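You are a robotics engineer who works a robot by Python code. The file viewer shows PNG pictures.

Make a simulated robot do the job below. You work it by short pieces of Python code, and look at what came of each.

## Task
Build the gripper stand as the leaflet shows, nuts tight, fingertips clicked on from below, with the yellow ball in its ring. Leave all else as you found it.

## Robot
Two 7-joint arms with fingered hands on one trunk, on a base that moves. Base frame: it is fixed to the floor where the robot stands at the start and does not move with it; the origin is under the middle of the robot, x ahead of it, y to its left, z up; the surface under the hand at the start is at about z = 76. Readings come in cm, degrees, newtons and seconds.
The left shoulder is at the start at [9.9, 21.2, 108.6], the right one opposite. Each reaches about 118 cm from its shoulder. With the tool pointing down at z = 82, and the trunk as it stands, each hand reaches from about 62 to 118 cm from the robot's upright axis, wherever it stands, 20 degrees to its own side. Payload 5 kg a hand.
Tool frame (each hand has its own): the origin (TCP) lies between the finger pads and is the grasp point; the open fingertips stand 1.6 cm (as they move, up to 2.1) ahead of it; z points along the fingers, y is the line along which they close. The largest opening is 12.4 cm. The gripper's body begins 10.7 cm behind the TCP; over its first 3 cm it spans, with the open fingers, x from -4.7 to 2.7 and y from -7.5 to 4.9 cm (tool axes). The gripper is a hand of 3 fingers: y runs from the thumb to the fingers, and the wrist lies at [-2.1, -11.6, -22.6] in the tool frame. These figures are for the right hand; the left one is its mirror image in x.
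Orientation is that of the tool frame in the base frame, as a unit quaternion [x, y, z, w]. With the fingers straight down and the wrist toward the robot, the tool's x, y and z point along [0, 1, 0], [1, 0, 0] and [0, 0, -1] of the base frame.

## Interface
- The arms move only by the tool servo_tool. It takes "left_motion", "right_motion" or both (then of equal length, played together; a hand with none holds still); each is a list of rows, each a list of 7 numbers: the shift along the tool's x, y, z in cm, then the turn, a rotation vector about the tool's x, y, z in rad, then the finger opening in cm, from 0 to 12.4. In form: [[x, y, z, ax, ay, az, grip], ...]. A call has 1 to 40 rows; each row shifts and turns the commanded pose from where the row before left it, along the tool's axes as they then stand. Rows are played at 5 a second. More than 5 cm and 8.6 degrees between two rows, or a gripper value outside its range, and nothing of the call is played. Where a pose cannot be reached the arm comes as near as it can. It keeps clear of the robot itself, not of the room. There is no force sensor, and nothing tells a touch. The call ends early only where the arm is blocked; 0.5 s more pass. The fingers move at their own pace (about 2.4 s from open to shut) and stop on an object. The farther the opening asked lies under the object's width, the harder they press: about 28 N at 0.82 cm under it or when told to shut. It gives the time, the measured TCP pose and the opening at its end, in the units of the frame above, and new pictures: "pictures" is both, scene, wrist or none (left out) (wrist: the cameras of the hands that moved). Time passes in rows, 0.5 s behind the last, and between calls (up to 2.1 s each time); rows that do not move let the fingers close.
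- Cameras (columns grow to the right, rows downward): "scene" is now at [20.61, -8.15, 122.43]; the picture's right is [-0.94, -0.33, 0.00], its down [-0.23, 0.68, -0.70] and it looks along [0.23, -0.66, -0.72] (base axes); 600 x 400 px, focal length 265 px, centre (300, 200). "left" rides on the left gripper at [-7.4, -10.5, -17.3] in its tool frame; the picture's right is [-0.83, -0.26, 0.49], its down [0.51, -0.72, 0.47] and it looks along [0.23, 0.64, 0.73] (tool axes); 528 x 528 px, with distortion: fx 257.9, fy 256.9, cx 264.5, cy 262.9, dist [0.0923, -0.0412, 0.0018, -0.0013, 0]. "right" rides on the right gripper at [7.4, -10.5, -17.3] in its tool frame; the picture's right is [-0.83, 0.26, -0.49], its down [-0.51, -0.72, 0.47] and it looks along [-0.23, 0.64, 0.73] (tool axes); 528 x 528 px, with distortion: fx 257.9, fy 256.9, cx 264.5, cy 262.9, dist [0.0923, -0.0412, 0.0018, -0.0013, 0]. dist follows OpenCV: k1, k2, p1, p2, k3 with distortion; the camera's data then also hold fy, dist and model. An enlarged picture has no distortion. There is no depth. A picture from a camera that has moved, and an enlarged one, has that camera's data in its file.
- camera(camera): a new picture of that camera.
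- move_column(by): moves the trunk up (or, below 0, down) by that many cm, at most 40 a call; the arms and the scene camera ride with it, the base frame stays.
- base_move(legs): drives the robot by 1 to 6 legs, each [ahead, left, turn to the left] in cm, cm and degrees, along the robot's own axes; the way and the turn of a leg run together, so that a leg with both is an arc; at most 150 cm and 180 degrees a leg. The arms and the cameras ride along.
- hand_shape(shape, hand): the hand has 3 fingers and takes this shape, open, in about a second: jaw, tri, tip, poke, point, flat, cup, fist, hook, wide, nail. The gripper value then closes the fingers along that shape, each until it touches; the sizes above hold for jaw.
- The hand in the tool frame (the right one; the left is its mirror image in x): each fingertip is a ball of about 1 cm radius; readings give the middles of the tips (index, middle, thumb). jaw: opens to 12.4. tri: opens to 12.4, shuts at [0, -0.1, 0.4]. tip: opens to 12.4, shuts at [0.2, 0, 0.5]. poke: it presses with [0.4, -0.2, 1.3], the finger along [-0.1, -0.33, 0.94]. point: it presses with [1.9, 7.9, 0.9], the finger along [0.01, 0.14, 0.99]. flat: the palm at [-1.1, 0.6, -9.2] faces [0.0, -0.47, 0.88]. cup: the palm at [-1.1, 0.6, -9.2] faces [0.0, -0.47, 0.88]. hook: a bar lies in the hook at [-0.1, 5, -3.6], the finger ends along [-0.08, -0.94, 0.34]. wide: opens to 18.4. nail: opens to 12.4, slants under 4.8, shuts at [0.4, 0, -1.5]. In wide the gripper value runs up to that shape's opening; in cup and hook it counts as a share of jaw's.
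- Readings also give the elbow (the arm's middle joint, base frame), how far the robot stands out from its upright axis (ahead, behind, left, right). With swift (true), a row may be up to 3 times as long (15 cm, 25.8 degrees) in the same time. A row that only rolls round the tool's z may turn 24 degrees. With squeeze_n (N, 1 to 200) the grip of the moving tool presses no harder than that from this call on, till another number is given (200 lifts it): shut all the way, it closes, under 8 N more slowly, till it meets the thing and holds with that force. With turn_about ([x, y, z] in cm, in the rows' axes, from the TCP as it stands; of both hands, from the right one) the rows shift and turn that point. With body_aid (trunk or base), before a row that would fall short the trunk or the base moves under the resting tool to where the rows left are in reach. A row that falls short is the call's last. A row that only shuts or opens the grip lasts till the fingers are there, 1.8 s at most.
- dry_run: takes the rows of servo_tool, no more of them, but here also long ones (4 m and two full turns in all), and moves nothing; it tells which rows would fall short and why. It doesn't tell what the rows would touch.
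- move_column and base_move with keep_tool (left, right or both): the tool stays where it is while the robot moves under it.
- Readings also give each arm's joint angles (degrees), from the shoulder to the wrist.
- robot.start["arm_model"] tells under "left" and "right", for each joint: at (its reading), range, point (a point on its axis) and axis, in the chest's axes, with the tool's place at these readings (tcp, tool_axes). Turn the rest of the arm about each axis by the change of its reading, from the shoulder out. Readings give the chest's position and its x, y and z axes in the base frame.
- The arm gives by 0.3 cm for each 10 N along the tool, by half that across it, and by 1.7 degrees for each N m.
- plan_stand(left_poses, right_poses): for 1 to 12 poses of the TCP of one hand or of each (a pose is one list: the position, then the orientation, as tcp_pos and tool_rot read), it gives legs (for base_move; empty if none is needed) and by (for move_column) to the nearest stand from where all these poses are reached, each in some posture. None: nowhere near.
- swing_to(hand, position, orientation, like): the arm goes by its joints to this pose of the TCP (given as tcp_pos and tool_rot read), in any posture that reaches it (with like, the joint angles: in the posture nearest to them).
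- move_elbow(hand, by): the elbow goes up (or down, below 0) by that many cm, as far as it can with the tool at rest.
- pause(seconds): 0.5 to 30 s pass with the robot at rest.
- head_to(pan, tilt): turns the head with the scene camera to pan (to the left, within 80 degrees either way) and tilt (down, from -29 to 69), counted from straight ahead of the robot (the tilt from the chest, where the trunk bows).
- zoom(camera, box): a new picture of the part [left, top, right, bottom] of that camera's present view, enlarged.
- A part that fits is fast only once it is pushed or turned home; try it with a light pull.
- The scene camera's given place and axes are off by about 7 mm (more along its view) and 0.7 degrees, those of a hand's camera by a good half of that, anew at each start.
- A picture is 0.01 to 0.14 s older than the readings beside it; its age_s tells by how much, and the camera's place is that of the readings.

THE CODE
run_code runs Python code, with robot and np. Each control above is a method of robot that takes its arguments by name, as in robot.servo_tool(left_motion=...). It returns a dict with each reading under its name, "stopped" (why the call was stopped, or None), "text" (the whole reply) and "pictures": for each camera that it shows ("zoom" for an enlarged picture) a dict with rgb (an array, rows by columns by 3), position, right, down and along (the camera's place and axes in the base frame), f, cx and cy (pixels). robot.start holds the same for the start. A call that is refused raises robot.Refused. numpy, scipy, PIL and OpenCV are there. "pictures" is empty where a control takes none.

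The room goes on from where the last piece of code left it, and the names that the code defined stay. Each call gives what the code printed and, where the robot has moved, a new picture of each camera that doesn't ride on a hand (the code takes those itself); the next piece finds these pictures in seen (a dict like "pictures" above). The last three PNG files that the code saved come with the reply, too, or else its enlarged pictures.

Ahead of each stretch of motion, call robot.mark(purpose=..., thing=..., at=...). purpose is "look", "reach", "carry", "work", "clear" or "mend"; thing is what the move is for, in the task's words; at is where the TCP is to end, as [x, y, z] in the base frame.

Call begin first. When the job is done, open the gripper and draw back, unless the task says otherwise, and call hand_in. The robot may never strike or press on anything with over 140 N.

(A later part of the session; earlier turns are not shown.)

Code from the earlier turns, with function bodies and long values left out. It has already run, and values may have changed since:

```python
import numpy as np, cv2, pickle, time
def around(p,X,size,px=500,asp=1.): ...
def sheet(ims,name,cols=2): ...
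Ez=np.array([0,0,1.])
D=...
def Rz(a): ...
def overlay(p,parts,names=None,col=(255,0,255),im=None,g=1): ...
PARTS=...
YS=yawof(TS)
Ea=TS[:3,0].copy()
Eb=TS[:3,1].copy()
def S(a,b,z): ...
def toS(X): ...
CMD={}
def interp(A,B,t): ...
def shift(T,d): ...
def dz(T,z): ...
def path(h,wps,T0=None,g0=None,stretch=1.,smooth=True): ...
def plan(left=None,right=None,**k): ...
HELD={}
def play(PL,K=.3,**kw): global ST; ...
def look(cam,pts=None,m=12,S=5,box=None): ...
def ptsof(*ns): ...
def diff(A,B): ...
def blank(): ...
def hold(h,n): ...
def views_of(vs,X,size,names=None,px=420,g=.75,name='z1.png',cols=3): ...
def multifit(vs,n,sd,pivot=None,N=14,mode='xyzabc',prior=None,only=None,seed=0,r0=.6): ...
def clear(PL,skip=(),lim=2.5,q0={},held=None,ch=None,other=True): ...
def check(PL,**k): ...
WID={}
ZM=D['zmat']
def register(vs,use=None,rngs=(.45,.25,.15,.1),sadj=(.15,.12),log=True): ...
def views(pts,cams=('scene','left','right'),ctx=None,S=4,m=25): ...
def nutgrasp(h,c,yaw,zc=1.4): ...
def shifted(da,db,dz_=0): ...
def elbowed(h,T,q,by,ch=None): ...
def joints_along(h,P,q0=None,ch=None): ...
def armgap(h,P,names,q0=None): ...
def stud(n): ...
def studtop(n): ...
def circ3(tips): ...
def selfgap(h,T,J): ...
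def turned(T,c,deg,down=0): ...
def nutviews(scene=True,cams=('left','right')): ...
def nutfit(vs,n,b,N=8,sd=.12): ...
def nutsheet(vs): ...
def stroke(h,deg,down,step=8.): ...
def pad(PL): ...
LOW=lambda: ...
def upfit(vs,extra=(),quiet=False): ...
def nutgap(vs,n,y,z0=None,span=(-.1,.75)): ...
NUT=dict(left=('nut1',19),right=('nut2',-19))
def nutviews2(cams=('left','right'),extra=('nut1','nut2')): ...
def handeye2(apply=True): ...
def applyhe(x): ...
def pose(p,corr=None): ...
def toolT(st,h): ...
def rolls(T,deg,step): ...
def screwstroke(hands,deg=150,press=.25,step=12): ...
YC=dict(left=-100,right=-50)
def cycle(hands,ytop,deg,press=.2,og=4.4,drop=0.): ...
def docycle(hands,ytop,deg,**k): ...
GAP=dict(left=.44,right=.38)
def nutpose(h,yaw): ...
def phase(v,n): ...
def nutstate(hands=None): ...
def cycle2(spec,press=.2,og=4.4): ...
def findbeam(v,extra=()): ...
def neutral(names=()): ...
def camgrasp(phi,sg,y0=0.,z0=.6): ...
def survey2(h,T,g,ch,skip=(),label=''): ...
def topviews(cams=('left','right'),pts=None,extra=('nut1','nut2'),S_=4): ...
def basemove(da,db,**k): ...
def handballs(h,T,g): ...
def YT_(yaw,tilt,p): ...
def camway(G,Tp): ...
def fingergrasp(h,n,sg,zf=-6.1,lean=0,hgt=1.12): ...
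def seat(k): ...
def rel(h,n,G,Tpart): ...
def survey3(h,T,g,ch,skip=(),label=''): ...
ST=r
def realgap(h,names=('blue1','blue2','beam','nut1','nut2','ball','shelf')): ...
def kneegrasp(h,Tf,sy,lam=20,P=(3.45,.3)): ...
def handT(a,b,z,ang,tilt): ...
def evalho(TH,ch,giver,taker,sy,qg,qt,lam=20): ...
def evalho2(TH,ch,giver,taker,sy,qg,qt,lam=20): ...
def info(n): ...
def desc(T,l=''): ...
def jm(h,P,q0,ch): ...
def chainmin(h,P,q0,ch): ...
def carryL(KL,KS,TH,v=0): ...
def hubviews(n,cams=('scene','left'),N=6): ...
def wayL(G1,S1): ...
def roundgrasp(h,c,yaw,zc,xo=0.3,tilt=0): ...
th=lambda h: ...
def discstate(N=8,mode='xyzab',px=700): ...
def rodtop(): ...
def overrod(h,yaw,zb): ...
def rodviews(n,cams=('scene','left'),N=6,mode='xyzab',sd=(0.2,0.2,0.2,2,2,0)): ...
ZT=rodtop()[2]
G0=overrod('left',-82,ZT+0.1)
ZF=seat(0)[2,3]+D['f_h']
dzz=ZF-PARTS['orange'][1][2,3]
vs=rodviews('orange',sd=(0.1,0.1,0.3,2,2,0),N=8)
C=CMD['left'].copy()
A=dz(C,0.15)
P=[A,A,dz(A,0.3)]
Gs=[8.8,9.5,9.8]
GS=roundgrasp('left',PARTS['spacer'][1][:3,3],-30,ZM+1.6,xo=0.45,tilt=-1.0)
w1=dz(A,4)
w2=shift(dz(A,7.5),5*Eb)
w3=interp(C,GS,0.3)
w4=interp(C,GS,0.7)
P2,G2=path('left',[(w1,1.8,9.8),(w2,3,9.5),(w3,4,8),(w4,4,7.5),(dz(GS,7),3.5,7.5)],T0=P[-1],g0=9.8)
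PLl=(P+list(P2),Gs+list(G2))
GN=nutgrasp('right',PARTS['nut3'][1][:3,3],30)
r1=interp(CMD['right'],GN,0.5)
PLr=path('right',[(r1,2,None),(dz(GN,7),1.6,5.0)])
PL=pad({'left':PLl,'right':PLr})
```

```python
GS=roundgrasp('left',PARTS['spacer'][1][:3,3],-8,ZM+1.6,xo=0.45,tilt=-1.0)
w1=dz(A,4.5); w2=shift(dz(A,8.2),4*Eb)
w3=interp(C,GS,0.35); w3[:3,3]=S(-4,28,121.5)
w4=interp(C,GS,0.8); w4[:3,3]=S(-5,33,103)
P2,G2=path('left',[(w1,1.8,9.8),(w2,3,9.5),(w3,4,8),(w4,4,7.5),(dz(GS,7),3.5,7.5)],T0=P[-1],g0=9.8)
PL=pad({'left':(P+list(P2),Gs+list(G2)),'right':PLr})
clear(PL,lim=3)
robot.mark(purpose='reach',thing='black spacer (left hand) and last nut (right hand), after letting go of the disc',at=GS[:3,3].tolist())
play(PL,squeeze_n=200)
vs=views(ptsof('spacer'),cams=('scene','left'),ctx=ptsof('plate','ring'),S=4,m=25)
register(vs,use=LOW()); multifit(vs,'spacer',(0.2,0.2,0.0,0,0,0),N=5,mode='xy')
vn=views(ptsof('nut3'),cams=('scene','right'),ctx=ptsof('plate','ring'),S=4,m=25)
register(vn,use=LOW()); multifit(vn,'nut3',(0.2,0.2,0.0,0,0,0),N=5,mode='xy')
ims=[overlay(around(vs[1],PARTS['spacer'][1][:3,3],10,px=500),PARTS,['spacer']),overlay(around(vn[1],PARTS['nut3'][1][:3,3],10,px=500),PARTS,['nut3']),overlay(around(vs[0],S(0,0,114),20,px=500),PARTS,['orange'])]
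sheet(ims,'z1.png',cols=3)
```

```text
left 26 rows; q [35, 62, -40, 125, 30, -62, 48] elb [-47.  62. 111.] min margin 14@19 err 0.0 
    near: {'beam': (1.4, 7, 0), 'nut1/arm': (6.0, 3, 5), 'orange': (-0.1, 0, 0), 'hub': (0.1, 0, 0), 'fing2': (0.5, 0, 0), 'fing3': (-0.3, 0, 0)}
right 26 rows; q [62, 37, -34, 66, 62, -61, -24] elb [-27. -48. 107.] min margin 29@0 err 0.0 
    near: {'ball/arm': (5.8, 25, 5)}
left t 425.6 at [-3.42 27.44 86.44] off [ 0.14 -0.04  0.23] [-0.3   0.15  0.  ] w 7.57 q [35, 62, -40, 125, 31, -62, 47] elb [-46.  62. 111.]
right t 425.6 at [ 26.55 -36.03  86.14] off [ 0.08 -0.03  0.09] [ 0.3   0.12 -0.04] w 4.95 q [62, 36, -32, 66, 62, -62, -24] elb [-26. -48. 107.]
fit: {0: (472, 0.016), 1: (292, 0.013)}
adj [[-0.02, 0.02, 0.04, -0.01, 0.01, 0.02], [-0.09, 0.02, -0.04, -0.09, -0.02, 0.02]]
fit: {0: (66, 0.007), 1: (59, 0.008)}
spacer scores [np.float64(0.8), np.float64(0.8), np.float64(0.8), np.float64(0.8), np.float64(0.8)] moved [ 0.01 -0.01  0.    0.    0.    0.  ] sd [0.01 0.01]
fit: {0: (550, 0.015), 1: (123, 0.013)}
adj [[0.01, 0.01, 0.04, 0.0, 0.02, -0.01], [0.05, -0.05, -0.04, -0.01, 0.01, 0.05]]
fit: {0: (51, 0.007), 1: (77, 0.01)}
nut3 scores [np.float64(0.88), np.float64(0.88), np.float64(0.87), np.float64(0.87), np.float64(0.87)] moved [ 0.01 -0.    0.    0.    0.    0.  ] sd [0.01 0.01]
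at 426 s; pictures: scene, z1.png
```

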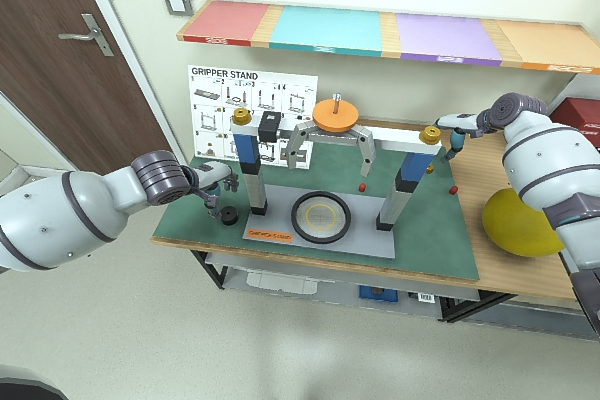

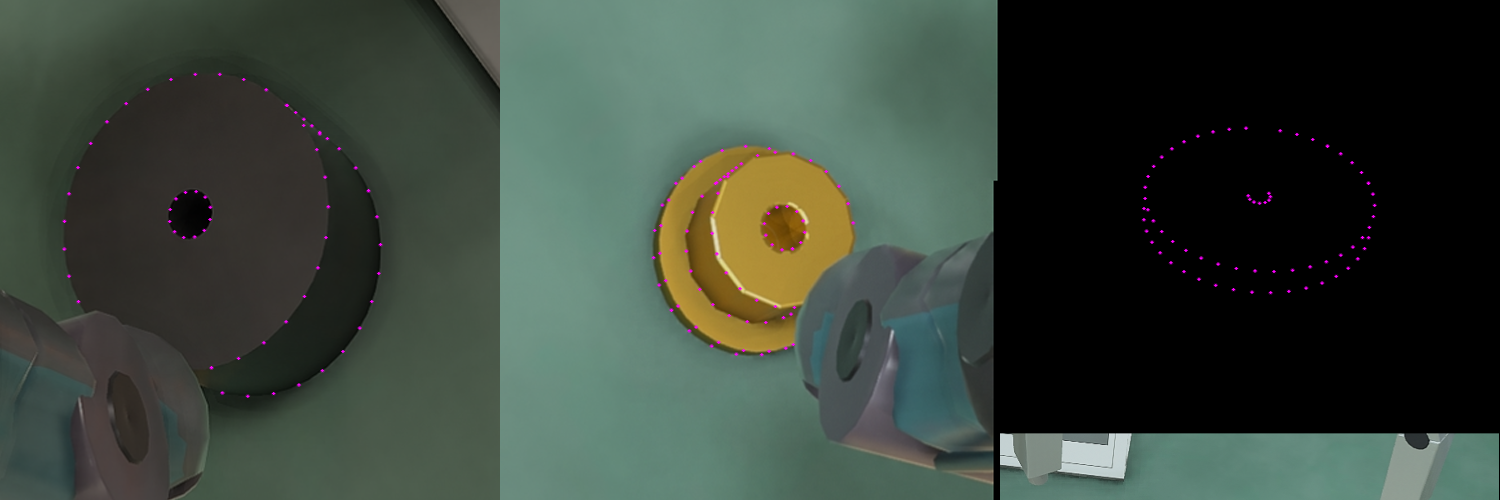

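```python
GS=roundgrasp('left',PARTS['spacer'][1][:3,3],-8,ZM+1.5,xo=0.45,tilt=-1.0)
GN=nutgrasp('right',PARTS['nut3'][1][:3,3],30)
PL=plan(left=[(dz(GS,2.5),2.3,7.3),(GS,1.0,7.0)],right=[(dz(GN,2.5),2.3,4.8),(GN,1.0,4.4)])
clear(PL,lim=2)
play(PL)
r=play({'left':([GS]*5,[0]*5),'right':([GN]*5,[0]*5)},K=0)
print(ST['left_fingertips'],ST['right_fingertips'])
hold('left','spacer'); hold('right','nut3'); WID['left']=5.0; WID['right']=2.6
robot.mark(purpose='carry',thing='black spacer onto the rod',at=S(0,0,123.5).tolist())
play(plan(left=[(dz(GS,1.2),0.8,None),(dz(GS,5),1.8,None)],right=[(dz(GN,1.2),0.8,None),(dz(GN,5),1.8,None)]))
print(ST['left_fingertips'],ST['right_fingertips'])
vs=views(ptsof('spacer'),cams=('scene','left'),ctx=ptsof('plate','ring'),S=4,m=25)
register(vs,use=LOW()); multifit(vs,'spacer',(0.3,0.3,0.2,3,3,0),N=8,mode='xyzab')
vn=views(ptsof('nut3'),cams=('scene','right'),ctx=ptsof('plate','ring'),S=4,m=25)
register(vn,use=LOW()); multifit(vn,'nut3',(0.3,0.3,0.2,3,3,0),N=10,mode='xyzab')
hold('left','spacer'); hold('right','nut3'); print(HELD)
ims=[overlay(around(v_,PARTS['spacer'][1][:3,3]+Ez,10,px=420),PARTS,['spacer']) for v_ in vs]+[overlay(around(v_,PARTS['nut3'][1][:3,3],8,px=420),PARTS,['nut3']) for v_ in vn]
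sheet(ims,'z1.png',cols=4)
```

```text
left 7 rows; q [31, 59, -42, 119, 24, -57, 48] elb [-47.  61. 108.] min margin 19@0 err 0.0 
    near: {'spacer': (0.7, 6, 0), 'table': (0.3, 6, 0)}
right 7 rows; q [60, 34, -33, 60, 62, -56, -29] elb [-27. -46. 105.] min margin 54@0 err 0.0 
    near: {'ball/arm': (1.9, 6, 5), 'nut3': (0.2, 6, 0), 'table': (0.2, 6, 0)}
left t 427.4 at [-3.36 27.32 78.89] off [ 0.19 -0.16 -0.22] [-0.3   0.15  0.  ] w 6.96 q [31, 58, -42, 119, 25, -57, 47] elb [-47.  61. 107.]
right t 427.4 at [ 26.4  -36.02  79.04] off [-0.07 -0.03 -0.01] [ 0.3   0.12 -0.04] w 4.53 q [60, 34, -32, 60, 62, -56, -29] elb [-27. -46. 105.]
left t 428.9 at [-3.62 27.21 78.95] off [-0.07 -0.26 -0.16] [-0.31  0.32  0.  ] w 4.42 q [31, 58, -42, 119, 24, -57, 47] elb [-47.  61. 107.]
right t 428.9 at [ 26.4  -36.04  79.02] off [-0.08 -0.04 -0.03] [-0.32  0.13  0.12] w 2.32 q [60, 34, -33, 60, 62, -56, -29] elb [-27. -46. 105.]
[[-0.87, 3.08, 0.46], [1.64, 3.15, 0.49], [-0.01, -3.4, 0.28]] [[0.76, 1.78, 0.46], [-1.48, 2.01, 0.44], [0.03, -2.06, 0.33]]
left t 430.6 at [-3.43 27.46 83.99] off [ 0.12 -0.01 -0.12] [-0.22  0.24  0.  ] w 4.06 q [34, 61, -41, 123, 29, -60, 47] elb [-47.  62. 110.]
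right t 430.6 at [ 26.65 -35.93  84.08] off [0.18 0.07 0.03] [-0.32  0.13  0.12] w 2.03 q [61, 36, -33, 64, 62, -60, -25] elb [-26. -47. 106.]
[[-0.97, 2.88, 0.5], [1.68, 3.16, 0.5], [0.02, -3.45, 0.43]] [[0.76, 1.78, 0.46], [-1.65, 1.99, 0.47], [0.04, -2.08, 0.3]]
fit: {0: (406, 0.016), 1: (219, 0.014)}
adj [[-0.01, 0.01, 0.04, -0.0, 0.01, -0.0], [-0.02, -0.07, -0.09, 0.01, -0.03, -0.11]]
fit: {0: (44, 0.019), 1: (44, 0.014)}
spacer scores [np.float64(0.69), np.float64(0.69), np.float64(0.69), np.float64(0.68), np.float64(0.68), np.float64(0.68)] moved [ 0.12  0.26  0.23  0.15  0.93 -0.01] sd [0.11 0.04 0.13 0.82 0.79]
fit: {0: (437, 0.016), 1: (52, 0.009)}
adj [[-0.0, 0.0, 0.03, 0.01, 0.0, -0.01], [0.02, -0.08, 0.08, -0.03, -0.01, 0.03]]
fit: {0: (18, 0.009), 1: (38, 0.01)}
nut3 scores [np.float64(0.89), np.float64(0.89), np.float64(0.88), np.float64(0.88), np.float64(0.87), np.float64(0.86)] moved [ 0.33  0.05 -0.17 -0.36  0.61 -0.01] sd [0.07 0.03 0.06 1.33 1.72]
{'left': ('spacer', array([[ 0.38,  0.92, -0.  ,  0.72],
       [ 0.92, -0.38,  0.03, -0.06],
       [ 0.03, -0.01, -1.  ,  1.69],
       [ 0.  ,  0.  ,  0.  ,  1.  ]])), 'right': ('nut3', array([[-0.27,  0.96,  0.  , -0.49],
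       [ 0.96,  0.27,  0.01,  0.31],
       [ 0.01,  0.  , -1.  ,  2.02],
       [ 0.  ,  0.  ,  0.  ,  1.  ]]))}
at 431 s; pictures: scene, z1.png
```

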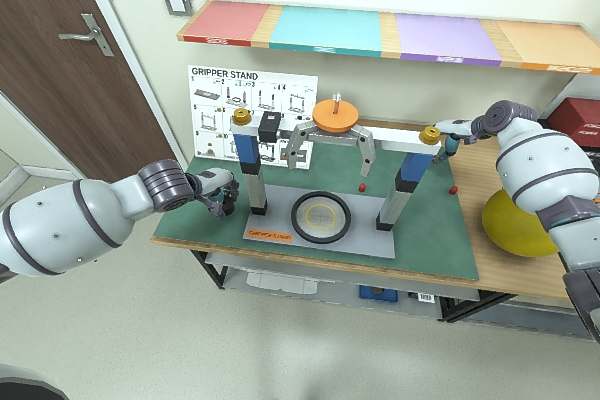

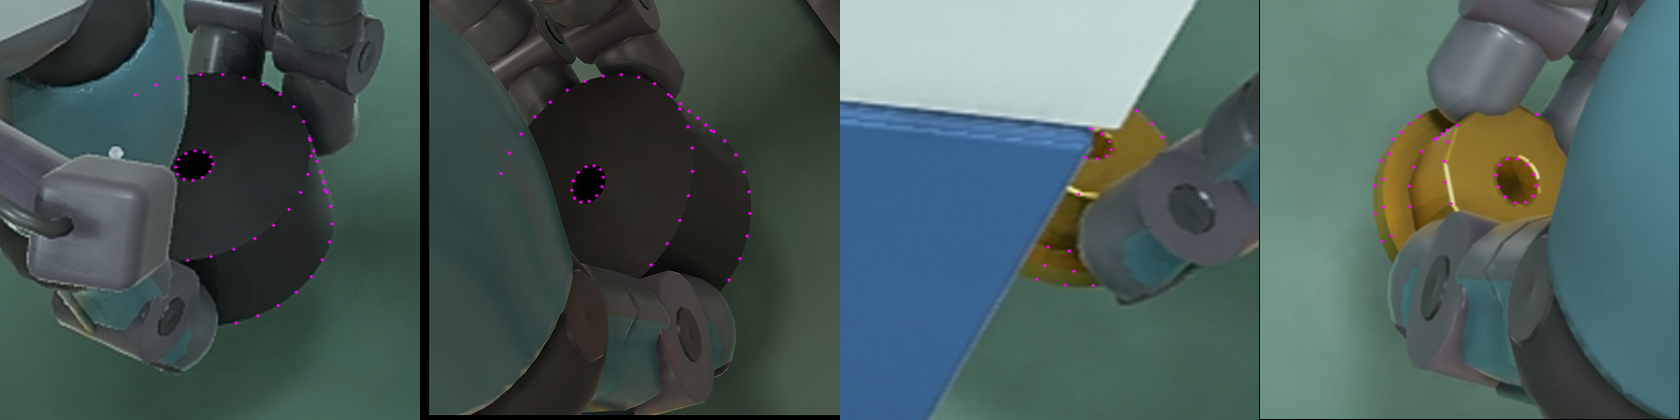

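```python
ZT=rodtop()[2]; C=CMD['left'].copy()
GR=overrod('left',-72,ZT+0.7)
m2=interp(C,GR,0.45); m2[:3,3]=S(-3,32,103)
m3=interp(C,GR,0.85); m3[:3,3]=S(-1,26,122.5)
WL=[(m2,3,None),(m3,3,None),(shift(dz(GR,1.0),6*Eb),3,None),(GR,1.8,None)]
CR=CMD['right'].copy(); RW=YT_(85,0,S(1,-20,124))
r1=interp(CR,RW,0.3); r1[:3,3]=S(13,-35,99)
r2=interp(CR,RW,0.7); r2[:3,3]=S(4,-32,118)
PL=plan(left=WL,right=[(r1,3,None),(r2,3,None),(RW,2.5,None)])
check(PL,lim=4)
for h in PL:
    m_,Q=chainmin(h,PL[h][0],None,None); print(m_,np.abs(np.diff(Q,axis=0)).max(0).round())
blank()
```

```text
26 rows; every row is in reach
left 26 rows; q [86, 34, -47, 114, 85, -86, 0] elb [-17.  46. 120.] min margin 19@4 err 0.0 
    near: {'grey1': (3.6, 0, 1), 'blue2': (3.3, 12, 0), 'beam': (1.3, 23, 0), 'nut1': (2.4, 10, 1), 'beam/held': (1.0, 23, 9)}
right 26 rows; q [77, 44, -29, 106, 99, -100, -29] elb [-24. -53. 118.] min margin 15@21 err 0.0 
    near: {'ball/arm': (5.1, 0, 5)}
28.623827353094782 [4. 3. 2. 2. 8. 4. 7.]
14.625691623873422 [2. 2. 1. 5. 3. 3. 1.]
at 431 s; pictures: scene
```

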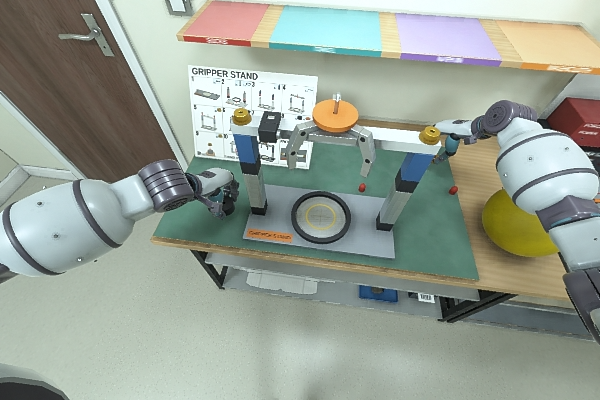

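```python
play(PL)
print(ST['left_fingertips'],ST['right_fingertips'])
vs=rodviews('spacer',cams=('scene','left','right'),sd=(0.3,0.3,0.2,3,3,0),N=10)
views_of(vs,S(0,0,120),14,names=['spacer','orange','hub','beam'],px=560,cols=3)
```

```text
left t 436.4 at [ -0.76  -0.22 122.9 ] off [-0.05  0.02 -0.12] [-0.1  -0.1   0.22] w 4.08 q [86, 34, -47, 114, 84, -86, 0] elb [-17.  46. 120.]
right t 436.4 at [  1.01 -19.98 123.88] off [ 0.01  0.02 -0.12] [ 0.01 -0.11 -0.02] w 2.03 q [77, 44, -29, 106, 99, -101, -29] elb [-24. -53. 118.]
[[-0.97, 2.88, 0.5], [1.62, 3.07, 0.54], [-0.09, -3.25, 0.32]] [[0.81, 1.6, 0.41], [-1.61, 2.04, 0.35], [0.16, -1.87, 0.38]]
fit: {0: (537, 0.013), 1: (291, 0.011), 2: (305, 0.013)}
adj [[0.03, -0.03, 0.09, 0.03, 0.05, 0.0], [0.11, -0.09, 0.12, -0.09, 0.06, 0.04], [0.14, -0.1, 0.05, -0.03, 0.11, 0.05]]
beam moved [-0.01 -0.01  0.01  0.04 -0.06  0.02] now [  0.    -0.04 110.25]
fit: {0: (54, 0.005), 1: (42, 0.007), 2: (27, 0.022)}
spacer scores [np.float64(0.84), np.float64(0.83), np.float64(0.83), np.float64(0.83), np.float64(0.83), np.float64(0.83)] moved [-0.06 -0.01  0.03 -1.41  0.49  0.05] sd [0.02 0.03 0.02 0.53 0.4 ]
spacer off rod top [-0.06  0.01  0.69] tilt [0.5 1.4]
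at 436 s; pictures: scene, z1.png
```

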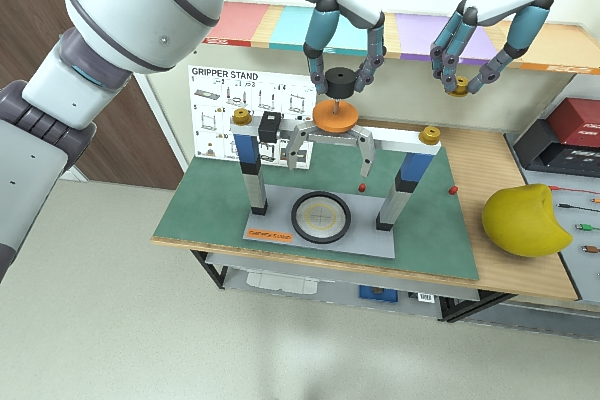

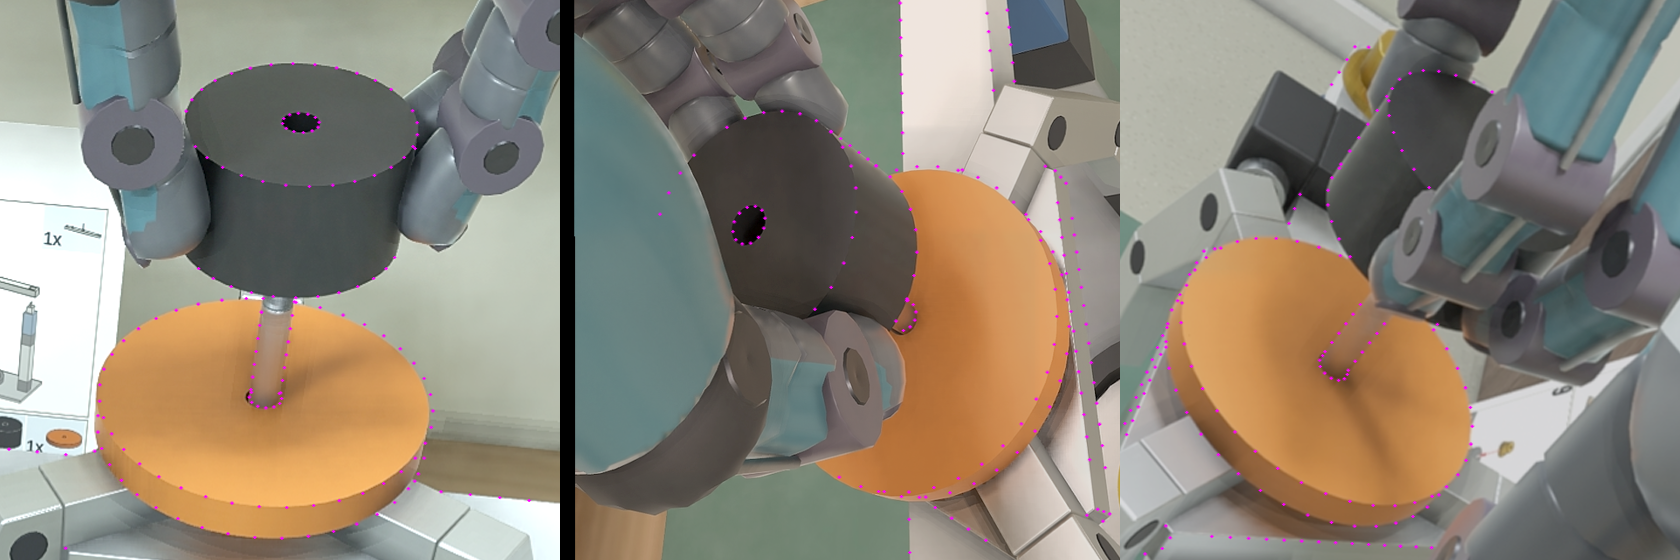

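```python
hold('left','spacer'); ZT=rodtop()[2]
G0=overrod('left',-72,ZT+0.15)
robot.mark(purpose='work',thing='black spacer down the rod',at=dz(G0,-4.3)[:3,3].tolist())
play({'left':([interp(CMD['left'],G0,0.6),G0,dz(G0,-0.2),dz(G0,-0.5),dz(G0,-0.85)],[0]*5)},K=0)
e=diff(CMD['left'],toolT(ST,'left')); print(e,ST['left_fingertips'])
vs=rodviews('spacer',cams=('scene','left','right'),sd=(0.15,0.15,0.3,2,2,0),N=8)
if PARTS['spacer'][1][2,3]-rodtop()[2]<-0.5:
    hold('left','spacer')
    C=CMD['left'].copy(); ZS=ZF+D['or_h']; dzz=ZS-PARTS['spacer'][1][2,3]
    play(plan(left=[(dz(C,dzz+0.8),0.8,None),(dz(C,dzz-0.05),0.35,None)]),K=0)
    vs=rodviews('spacer',cams=('scene','left','right'),sd=(0.1,0.1,0.3,2,2,0),N=8); print(PARTS['spacer'][1][2,3]-ZS,ST['left_fingertips'])
views_of(vs,S(0,0,118),14,names=['spacer','orange','hub','beam'],px=560,cols=3)
```

```text
left t 437.8 at [ -0.88  -0.6  122.26] off [-0.2  -0.31  0.68] [ 0.28 -0.41 -0.12] w 4.08 q [86, 33, -48, 114, 83, -87, 0] elb [-17.  45. 120.]
[-0.2  -0.31  0.68  0.28 -0.41 -0.12] [[-0.97, 2.88, 0.5], [1.62, 3.07, 0.54], [-0.08, -3.43, 0.3]]
fit: {0: (529, 0.014), 1: (297, 0.012), 2: (301, 0.015)}
adj [[0.0, -0.06, 0.11, 0.05, 0.03, 0.01], [0.01, -0.04, 0.03, -0.02, 0.06, 0.02], [0.11, -0.06, 0.02, -0.05, 0.01, 0.07]]
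beam moved [-0.   -0.    0.    0.02 -0.    0.  ] now [  0.    -0.05 110.25]
fit: {0: (56, 0.006), 1: (41, 0.013), 2: (25, 0.033)}
spacer scores [np.float64(0.78), np.float64(0.78), np.float64(0.78), np.float64(0.78), np.float64(0.78), np.float64(0.78)] moved [-0.1  -0.1   0.79  1.92 -3.8  -0.04] sd [0.02 0.03 0.02 0.6  0.43]
spacer off rod top [-0.1  -0.09  0.08] tilt [-3.8 -1.9]
at 438 s; pictures: scene, z1.png
```

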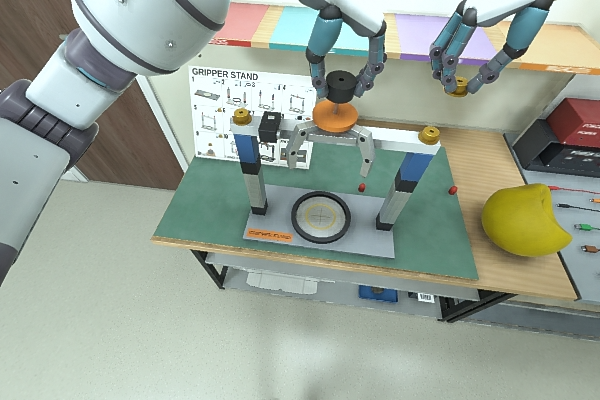

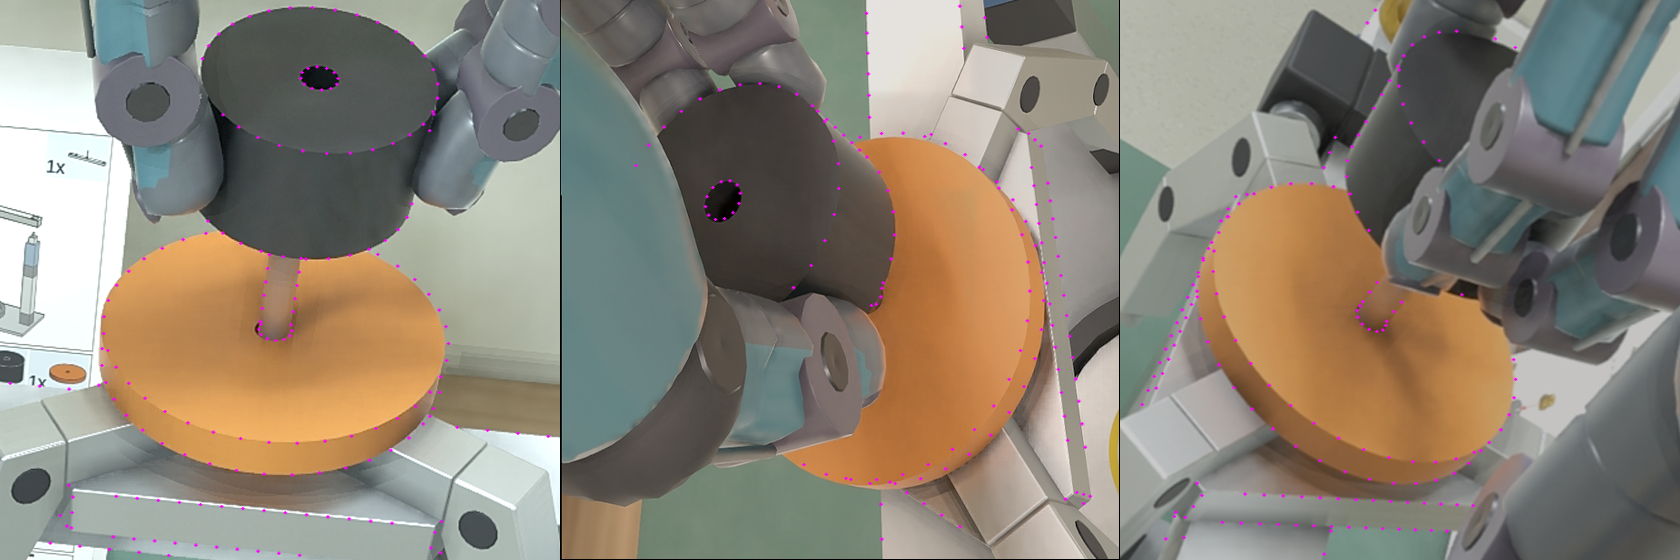

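```python
robot.mark(purpose='mend',thing='black spacer, caught on the tip of the rod',at=dz(G0,0.2)[:3,3].tolist())
play({'left':([dz(G0,-0.3),dz(G0,0.2)],[0]*2)},K=0)
def rodviews(n,cams=('scene','left'),N=6,mode='xyzab',sd=(0.2,0.2,0.2,2,2,0),extra=()):
    vs=views(np.vstack([ptsof(n),ptsof('hub','fing1','fing2','fing3')]),cams=cams,ctx=ptsof('beam','ring'),S=4,m=20)
    register(vs,use=LOW())
    upfit(vs,extra=('nut1','nut2')+tuple(extra))
    register(vs,use=list(LOW())+['beam','hub','camera','blue1','blue2'],log=False)
    multifit(vs,n,sd,N=N,mode=mode)
    T=PARTS[n][1]; print(n,'off rod top',(toS(T[:3,3])-toS(rodtop())).round(2),'tilt',np.degrees(Rz(-YS)@T[:3,2])[:2].round(1))
    return vs
vs=rodviews('spacer',cams=('scene','left','right'),sd=(0.15,0.15,0.3,3,3,0),N=10); print(ST['left_fingertips'],toS(rodtop()))
views_of(vs,S(0,0,120),8,names=['spacer','beam'],px=600,cols=3)
```

```text
left t 438.7 at [ -0.81  -0.6  122.71] off [-0.13 -0.31  0.08] [ 0.4  -0.02 -0.13] w 4.05 q [86, 33, -48, 114, 84, -87, 0] elb [-17.  45. 121.]
fit: {0: (435, 0.016), 1: (241, 0.013), 2: (221, 0.016)}
adj [[0.01, -0.01, 0.04, 0.02, 0.01, -0.01], [-0.02, -0.0, 0.04, -0.04, 0.05, -0.01], [0.03, -0.01, -0.05, 0.01, -0.04, 0.01]]
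beam moved [-0.06  0.01  0.01  0.   -0.15 -0.01] now [ -0.06  -0.04 110.27]
fit: {0: (905, 0.016), 1: (493, 0.012), 2: (531, 0.019)}
adj [[-0.02, -0.04, 0.02, 0.03, -0.01, 0.0], [-0.04, -0.01, 0.09, -0.03, 0.04, 0.01], [0.02, 0.0, -0.01, -0.01, -0.03, -0.01]]
fit: {0: (55, 0.006), 1: (40, 0.017), 2: (27, 0.022)}
spacer scores [np.float64(0.83), np.float64(0.83), np.float64(0.83), np.float64(0.83), np.float64(0.83), np.float64(0.83)] moved [-0.02 -0.08  0.07  0.8  -1.02  0.01] sd [0.02 0.02 0.02 0.53 0.4 ]
spacer off rod top [ 0.07 -0.08  0.4 ] tilt [-1.  -0.8]
[[-0.88, 2.76, 0.49], [1.5, 3.08, 0.48], [0.07, -3.47, 0.42]] [ -0.13  -0.04 120.66]
at 439 s; pictures: scene, z1.png
```

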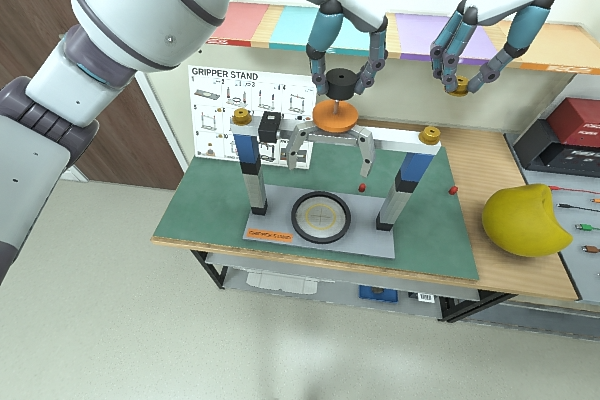

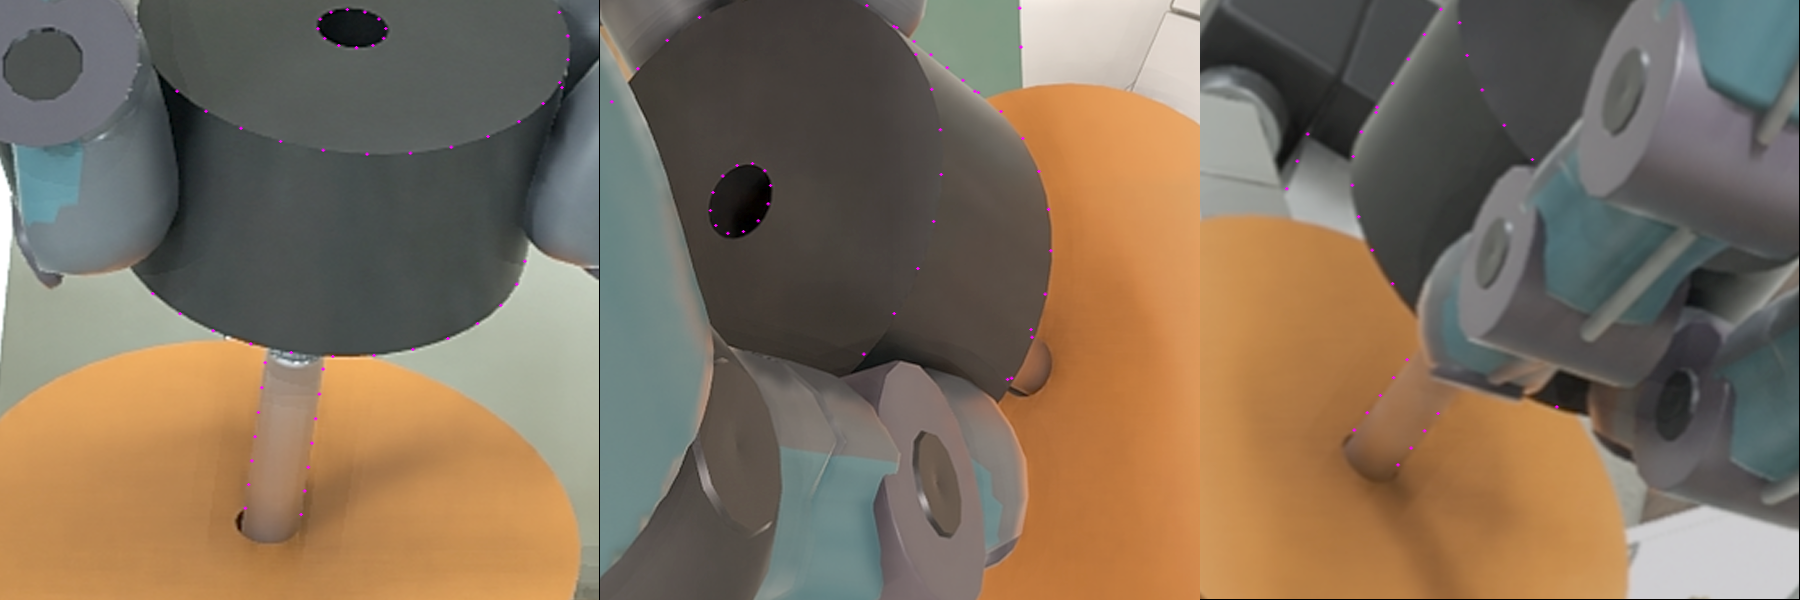

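```python
hold('left','spacer'); ZT=rodtop()[2]
G0=overrod('left',-72,ZT+0.15)
print(diff(CMD['left'],G0))
play({'left':([interp(CMD['left'],G0,0.6),G0],[0]*2)},K=0)
vs=rodviews('spacer',cams=('scene','left','right'),sd=(0.1,0.1,0.1,1,1,0),N=6); print(ST['left_fingertips'],toS(rodtop()))
blank()
```

```text
[-0.04  0.1  -0.24 -0.8   1.02 -0.01]
left t 439.5 at [ -0.9   -0.42 122.43] off [-0.17 -0.23  0.04] [ 0.33 -0.1  -0.24] w 4.05 q [86, 33, -47, 114, 84, -87, 0] elb [-17.  45. 120.]
fit: {0: (436, 0.015), 1: (237, 0.013), 2: (217, 0.015)}
adj [[-0.0, -0.0, 0.04, 0.01, 0.01, -0.01], [-0.08, -0.02, 0.11, -0.06, 0.08, -0.02], [0.02, -0.01, -0.06, 0.01, -0.03, 0.01]]
beam moved [ 0.02  0.   -0.01  0.    0.04  0.  ] now [ -0.04  -0.04 110.26]
fit: {0: (904, 0.016), 1: (490, 0.012), 2: (528, 0.02)}
adj [[-0.02, -0.03, 0.03, 0.03, -0.0, -0.0], [-0.13, 0.0, 0.14, -0.07, 0.04, -0.01], [0.05, -0.01, -0.03, 0.01, 0.0, -0.0]]
fit: {0: (55, 0.007), 1: (43, 0.013), 2: (27, 0.02)}
spacer scores [np.float64(0.83), np.float64(0.83), np.float64(0.82), np.float64(0.82), np.float64(0.82), np.float64(0.82)] moved [ 0.01  0.05 -0.02 -0.19 -0.14 -0.  ] sd [0.02 0.03 0.02 0.55 0.4 ]
spacer off rod top [-0.02  0.05  0.13] tilt [-0.1  0.2]
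[[-0.88, 2.76, 0.49], [1.5, 3.08, 0.48], [0.07, -3.47, 0.42]] [ -0.11  -0.04 120.65]
at 439 s; pictures: scene
```

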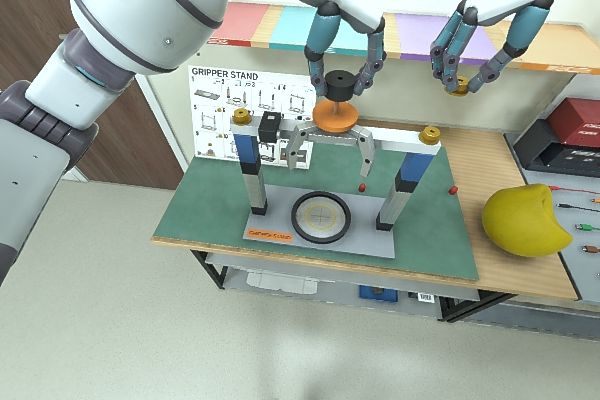

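```python
C=CMD['left'].copy()
robot.mark(purpose='work',thing='black spacer down the rod',at=dz(C,-4.3)[:3,3].tolist())
hold('left','spacer')
play({'left':([shift(dz(C,-0.2),-0.02*Eb),shift(dz(C,-0.4),-0.03*Eb),shift(dz(C,-0.55),-0.03*Eb)],[0]*3)},K=0)
vs=rodviews('spacer',cams=('scene','left','right'),sd=(0.1,0.1,0.2,2,2,0),N=8)
if PARTS['spacer'][1][2,3]-rodtop()[2]<-0.25:
    hold('left','spacer')
    C=CMD['left'].copy(); ZS=ZF+D['or_h']; dzz=ZS-PARTS['spacer'][1][2,3]
    play(plan(left=[(dz(C,-0.8),0.4,None),(dz(C,dzz+0.8),0.7,None),(dz(C,dzz-0.05),0.35,None)]),K=0)
    vs=rodviews('spacer',cams=('scene','left','right'),sd=(0.1,0.1,0.3,2,2,0),N=8); print(PARTS['spacer'][1][2,3]-ZS,ST['left_fingertips'])
views_of(vs,S(0,0,118),14,names=['spacer','orange','hub','beam'],px=560,cols=3)
```

```text
left t 440.4 at [ -0.82  -0.54 121.86] off [-0.1  -0.32  0.02] [ 0.33 -0.1  -0.24] w 4.04 q [85, 33, -47, 114, 84, -86, 0] elb [-17.  45. 120.]
fit: {0: (436, 0.016), 1: (243, 0.013), 2: (217, 0.015)}
adj [[-0.01, -0.01, 0.04, 0.02, 0.01, -0.01], [0.02, -0.0, 0.0, -0.04, 0.03, 0.01], [0.02, -0.03, -0.05, 0.01, -0.03, 0.01]]
beam moved [-0.03 -0.01  0.02 -0.01 -0.03 -0.02] now [ -0.07  -0.05 110.28]
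fit: {0: (902, 0.017), 1: (490, 0.012), 2: (524, 0.02)}
adj [[-0.06, -0.05, 0.03, 0.04, -0.03, 0.0], [0.05, -0.02, 0.07, -0.01, 0.06, 0.02], [-0.01, 0.0, -0.03, -0.0, -0.04, -0.02]]
fit: {0: (56, 0.006), 1: (44, 0.013), 2: (27, 0.022)}
spacer scores [np.float64(0.84), np.float64(0.84), np.float64(0.84), np.float64(0.84), np.float64(0.84), np.float64(0.84)] moved [0.02 0.   0.06 0.15 0.01 0.  ] sd [0.02 0.03 0.02 0.54 0.4 ]
spacer off rod top [ 0.04  0.02 -0.38] tilt [-0.1  0. ]
left t 442.6 at [ -0.81  -0.56 118.18] off [-0.09 -0.35  0.28] [ 0.36 -0.21 -0.24] w 4.05 q [82, 35, -49, 115, 82, -84, -1] elb [-18.  46. 118.]
fit: {0: (436, 0.016), 1: (265, 0.015), 2: (217, 0.015)}
adj [[-0.0, -0.0, 0.03, 0.01, 0.01, -0.01], [-0.02, 0.05, 0.04, -0.02, 0.02, -0.01], [0.02, -0.02, -0.05, 0.01, -0.04, 0.02]]
beam moved [ 0.01  0.03 -0.02 -0.02 -0.04  0.01] now [ -0.06  -0.02 110.25]
fit: {0: (907, 0.017), 1: (500, 0.013), 2: (485, 0.018)}
adj [[-0.01, -0.04, 0.04, 0.03, 0.0, 0.01], [-0.07, 0.12, 0.05, -0.09, -0.03, 0.02], [0.06, -0.01, -0.04, 0.0, 0.01, -0.01]]
fit: {0: (50, 0.004), 1: (39, 0.018), 2: (24, 0.019)}
spacer scores [np.float64(0.77), np.float64(0.77), np.float64(0.77), np.float64(0.77), np.float64(0.77), np.float64(0.77)] moved [-0.01  0.02  0.17  0.21  0.13  0.  ] sd [0.02 0.03 0.02 0.63 0.43]
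spacer off rod top [ 0.02  0.02 -4.13] tilt [-0.  -0.2]
0.11616930523155133 [[-0.78, 2.8, 0.51], [1.5, 3.08, 0.48], [0.04, -3.4, 0.31]]
at 443 s; pictures: scene, z1.png
```

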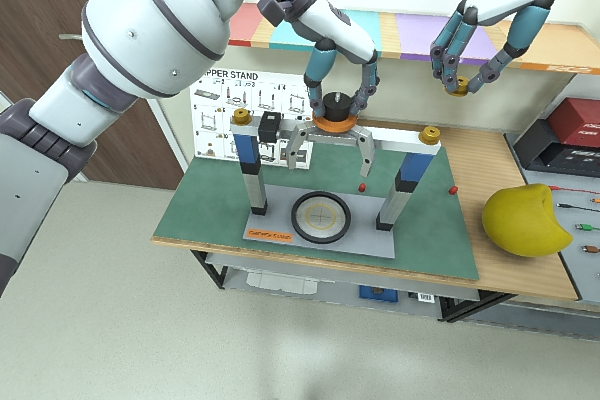

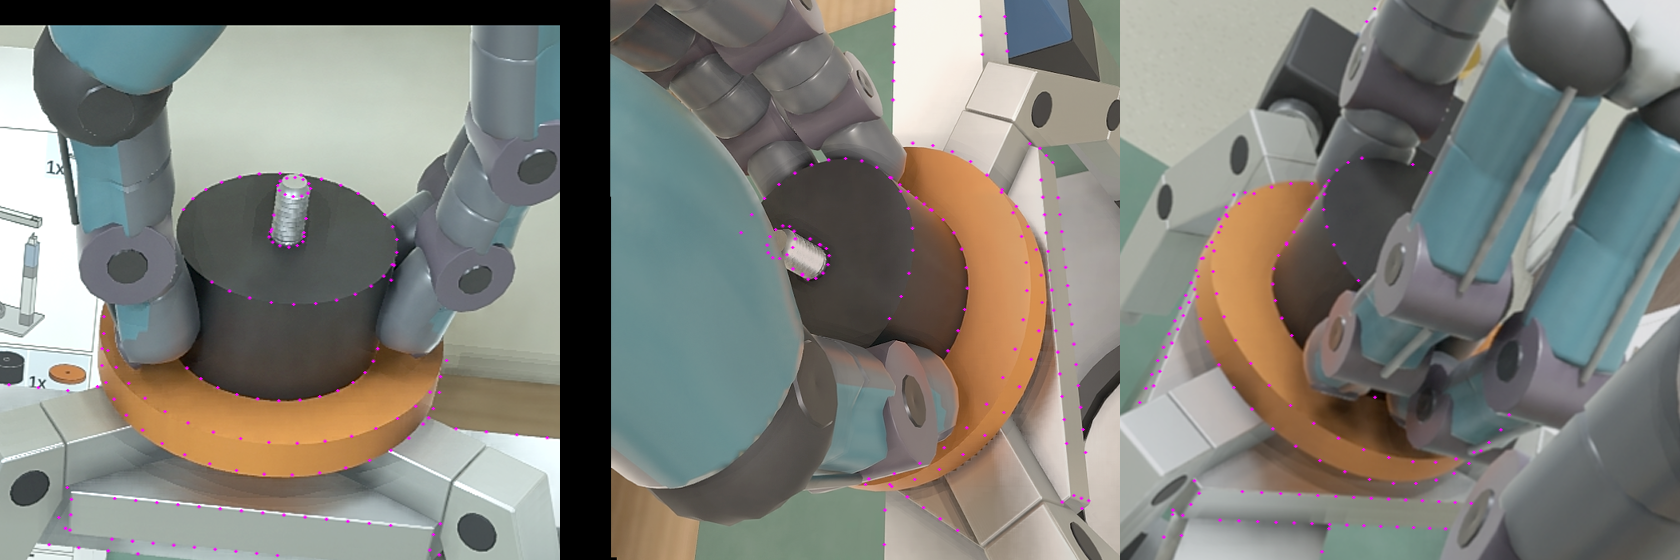

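```python
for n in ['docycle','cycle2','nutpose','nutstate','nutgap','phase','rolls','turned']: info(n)
print(NUT,YC,GAP)
def sweep(h,ch,q0,z=121.0,y0=100,y1=-80):
    P=[YT_(y,0,S(0,0,z)) for y in np.linspace(y0,y1,13)]
    o=joints_along(h,P,q0=q0,ch=ch); Q=np.array([x[0] for x in o])
    return Q,[round(selfgap(h,T,x[3]),1) for T,x in zip(P,o)],[x[2] for x in o],max(x[1] for x in o)
for da,db,dz_ in [(0,0,0),(0,0,4.5),(-4,6,4.5),(0,10,4.5)]:
    ch=shifted(da,db,dz_); d=da*Ea+db*Eb+dz_*Ez
    P,G=path('right',[(YT_(100,0,S(0,0,123)),3,None)],T0=shift(CMD['right'],d),g0=0)
    q=joints_along('right',P,ch=ch)[-1][0]
    for by in (0,12):
        qq=elbowed('right',P[-1],q,by,ch) if by else q
        qq=qq[0] if isinstance(qq,tuple) else qq
        Q,sg,mg,e=sweep('right',ch,qq); print(da,db,dz_,by,'err %.1f'%e,'margins',np.round(mg).astype(int),'\n    self',sg,Q[0].round(),Q[-1].round())
blank()
```

```text
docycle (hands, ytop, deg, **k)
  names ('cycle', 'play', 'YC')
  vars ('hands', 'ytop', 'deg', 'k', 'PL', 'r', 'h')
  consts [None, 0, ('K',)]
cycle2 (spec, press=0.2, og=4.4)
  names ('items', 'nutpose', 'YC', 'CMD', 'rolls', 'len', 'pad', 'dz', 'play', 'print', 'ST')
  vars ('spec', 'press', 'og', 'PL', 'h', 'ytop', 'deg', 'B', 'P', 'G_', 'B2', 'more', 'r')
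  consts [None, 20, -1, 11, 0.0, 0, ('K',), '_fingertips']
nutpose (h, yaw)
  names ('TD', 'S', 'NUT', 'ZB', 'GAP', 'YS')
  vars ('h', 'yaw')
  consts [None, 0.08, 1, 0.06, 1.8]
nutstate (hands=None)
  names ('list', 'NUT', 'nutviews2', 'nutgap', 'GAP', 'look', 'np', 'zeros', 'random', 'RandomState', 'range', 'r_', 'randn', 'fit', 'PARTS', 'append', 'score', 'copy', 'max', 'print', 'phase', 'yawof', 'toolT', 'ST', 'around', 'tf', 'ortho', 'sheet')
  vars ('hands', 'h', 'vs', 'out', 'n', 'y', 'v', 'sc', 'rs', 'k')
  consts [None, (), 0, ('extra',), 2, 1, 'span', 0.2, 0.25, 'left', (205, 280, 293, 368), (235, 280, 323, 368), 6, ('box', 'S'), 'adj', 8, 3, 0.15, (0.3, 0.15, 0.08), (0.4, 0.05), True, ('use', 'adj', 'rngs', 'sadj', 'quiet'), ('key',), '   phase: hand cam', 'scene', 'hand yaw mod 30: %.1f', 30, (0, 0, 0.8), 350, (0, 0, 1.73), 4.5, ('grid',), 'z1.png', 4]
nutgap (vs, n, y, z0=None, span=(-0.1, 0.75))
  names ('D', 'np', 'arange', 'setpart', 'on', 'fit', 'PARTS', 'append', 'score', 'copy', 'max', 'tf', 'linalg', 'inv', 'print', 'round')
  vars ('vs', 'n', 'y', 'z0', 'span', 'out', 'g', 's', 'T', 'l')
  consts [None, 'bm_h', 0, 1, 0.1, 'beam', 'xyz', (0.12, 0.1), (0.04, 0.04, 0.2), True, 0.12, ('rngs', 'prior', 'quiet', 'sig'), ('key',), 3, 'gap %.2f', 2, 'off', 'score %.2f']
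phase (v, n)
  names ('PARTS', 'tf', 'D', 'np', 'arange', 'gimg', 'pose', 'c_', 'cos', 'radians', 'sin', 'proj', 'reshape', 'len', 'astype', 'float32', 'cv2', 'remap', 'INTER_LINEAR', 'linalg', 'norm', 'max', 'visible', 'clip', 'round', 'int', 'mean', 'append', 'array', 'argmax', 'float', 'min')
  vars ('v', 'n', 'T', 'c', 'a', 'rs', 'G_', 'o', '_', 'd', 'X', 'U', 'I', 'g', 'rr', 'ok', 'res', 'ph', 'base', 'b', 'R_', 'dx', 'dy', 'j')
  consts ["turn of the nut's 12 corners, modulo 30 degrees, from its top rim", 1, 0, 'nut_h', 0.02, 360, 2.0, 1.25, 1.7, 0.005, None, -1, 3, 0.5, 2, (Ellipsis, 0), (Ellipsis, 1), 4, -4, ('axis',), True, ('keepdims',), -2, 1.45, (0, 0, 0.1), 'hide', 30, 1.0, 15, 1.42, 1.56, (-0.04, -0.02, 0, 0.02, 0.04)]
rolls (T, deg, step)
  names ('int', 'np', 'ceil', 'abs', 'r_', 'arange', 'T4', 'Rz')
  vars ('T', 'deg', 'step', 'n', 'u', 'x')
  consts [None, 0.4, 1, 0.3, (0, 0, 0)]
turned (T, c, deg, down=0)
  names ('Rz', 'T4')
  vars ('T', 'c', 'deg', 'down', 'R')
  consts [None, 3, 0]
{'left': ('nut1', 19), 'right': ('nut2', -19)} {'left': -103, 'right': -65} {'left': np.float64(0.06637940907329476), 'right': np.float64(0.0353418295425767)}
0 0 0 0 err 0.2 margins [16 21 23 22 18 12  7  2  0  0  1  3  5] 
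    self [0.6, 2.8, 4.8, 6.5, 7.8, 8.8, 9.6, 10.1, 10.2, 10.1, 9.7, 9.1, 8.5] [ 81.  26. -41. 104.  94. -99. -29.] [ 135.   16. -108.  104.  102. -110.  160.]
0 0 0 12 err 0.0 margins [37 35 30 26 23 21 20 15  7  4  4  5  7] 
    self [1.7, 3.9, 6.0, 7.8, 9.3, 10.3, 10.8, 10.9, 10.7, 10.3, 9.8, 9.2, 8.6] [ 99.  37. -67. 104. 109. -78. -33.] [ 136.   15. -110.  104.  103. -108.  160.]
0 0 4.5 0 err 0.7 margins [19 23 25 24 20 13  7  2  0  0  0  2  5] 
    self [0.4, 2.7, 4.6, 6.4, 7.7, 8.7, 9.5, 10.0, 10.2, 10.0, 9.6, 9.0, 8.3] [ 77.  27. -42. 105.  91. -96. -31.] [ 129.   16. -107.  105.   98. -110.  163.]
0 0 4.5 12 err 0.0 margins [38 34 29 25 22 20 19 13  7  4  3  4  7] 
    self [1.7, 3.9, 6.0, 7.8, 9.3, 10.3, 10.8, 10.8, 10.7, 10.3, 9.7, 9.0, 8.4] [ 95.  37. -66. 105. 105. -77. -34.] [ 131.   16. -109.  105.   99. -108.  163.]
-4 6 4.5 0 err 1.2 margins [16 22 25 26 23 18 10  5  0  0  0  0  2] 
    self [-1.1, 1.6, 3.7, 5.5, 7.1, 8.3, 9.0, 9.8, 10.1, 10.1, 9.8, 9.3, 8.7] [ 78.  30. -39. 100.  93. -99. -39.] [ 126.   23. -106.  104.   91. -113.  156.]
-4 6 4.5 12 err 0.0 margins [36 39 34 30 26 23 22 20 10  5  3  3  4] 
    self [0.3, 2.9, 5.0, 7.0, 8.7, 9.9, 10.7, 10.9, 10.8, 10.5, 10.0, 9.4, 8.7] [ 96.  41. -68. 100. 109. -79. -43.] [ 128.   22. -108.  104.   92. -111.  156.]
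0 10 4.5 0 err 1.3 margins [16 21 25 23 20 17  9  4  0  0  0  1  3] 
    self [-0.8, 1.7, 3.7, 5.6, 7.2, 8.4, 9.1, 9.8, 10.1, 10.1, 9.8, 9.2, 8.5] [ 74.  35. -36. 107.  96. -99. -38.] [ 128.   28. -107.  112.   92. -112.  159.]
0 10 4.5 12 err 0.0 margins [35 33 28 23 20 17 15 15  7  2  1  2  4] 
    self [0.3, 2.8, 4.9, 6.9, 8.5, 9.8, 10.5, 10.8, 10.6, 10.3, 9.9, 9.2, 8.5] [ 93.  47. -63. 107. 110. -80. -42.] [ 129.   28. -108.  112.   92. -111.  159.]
at 443 s; pictures: none, as the robot has not moved
```

```python
vn=views(ptsof('nut3'),cams=('scene','right'),ctx=ptsof('beam','ring'),S=4,m=25)
register(vn,use=list(LOW())+['beam','hub'],log=False); multifit(vn,'nut3',(0.2,0.2,0.2,3,3,0),N=8,mode='xyzab')
print((np.linalg.inv(toolT(ST,'right'))@PARTS['nut3'][1]).round(2),ST['right_fingertips'])
import glob,os
print(sorted([f for f in glob.glob('*.png') if 'zoom' not in f and 'scene' not in f and 'left' not in f and 'right' not in f])[:60])
v=look('scene',box=[188,62,322,172],S=6)
sheet([v],'z1.png',cols=1)
```

```text
fit: {0: (577, 0.015), 1: (349, 0.014)}
adj [[-0.03, -0.05, 0.06, 0.04, 0.01, 0.01], [0.07, -0.02, -0.06, 0.02, 0.02, -0.01]]
fit: {0: (43, 0.017), 1: (25, 0.013)}
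nut3 scores [np.float64(0.82), np.float64(0.82), np.float64(0.82), np.float64(0.81), np.float64(0.39), np.float64(0.37)] moved [ 0.11 -0.34  0.27  0.93  1.72 -0.01] sd [0.03 0.03 0.02 1.2  0.96]
[[-0.27  0.96 -0.03 -0.67]
 [ 0.96  0.27 -0.    0.05]
 [ 0.01 -0.03 -1.    1.73]
 [ 0.    0.    0.    1.  ]] [[0.87, 1.52, 0.45], [-1.61, 2.04, 0.35], [0.09, -1.96, 0.33]]
['now.png', 'z0.png', 'z1.png', 'z2.png', 'z3.png']
at 443 s; pictures: z1.png
```

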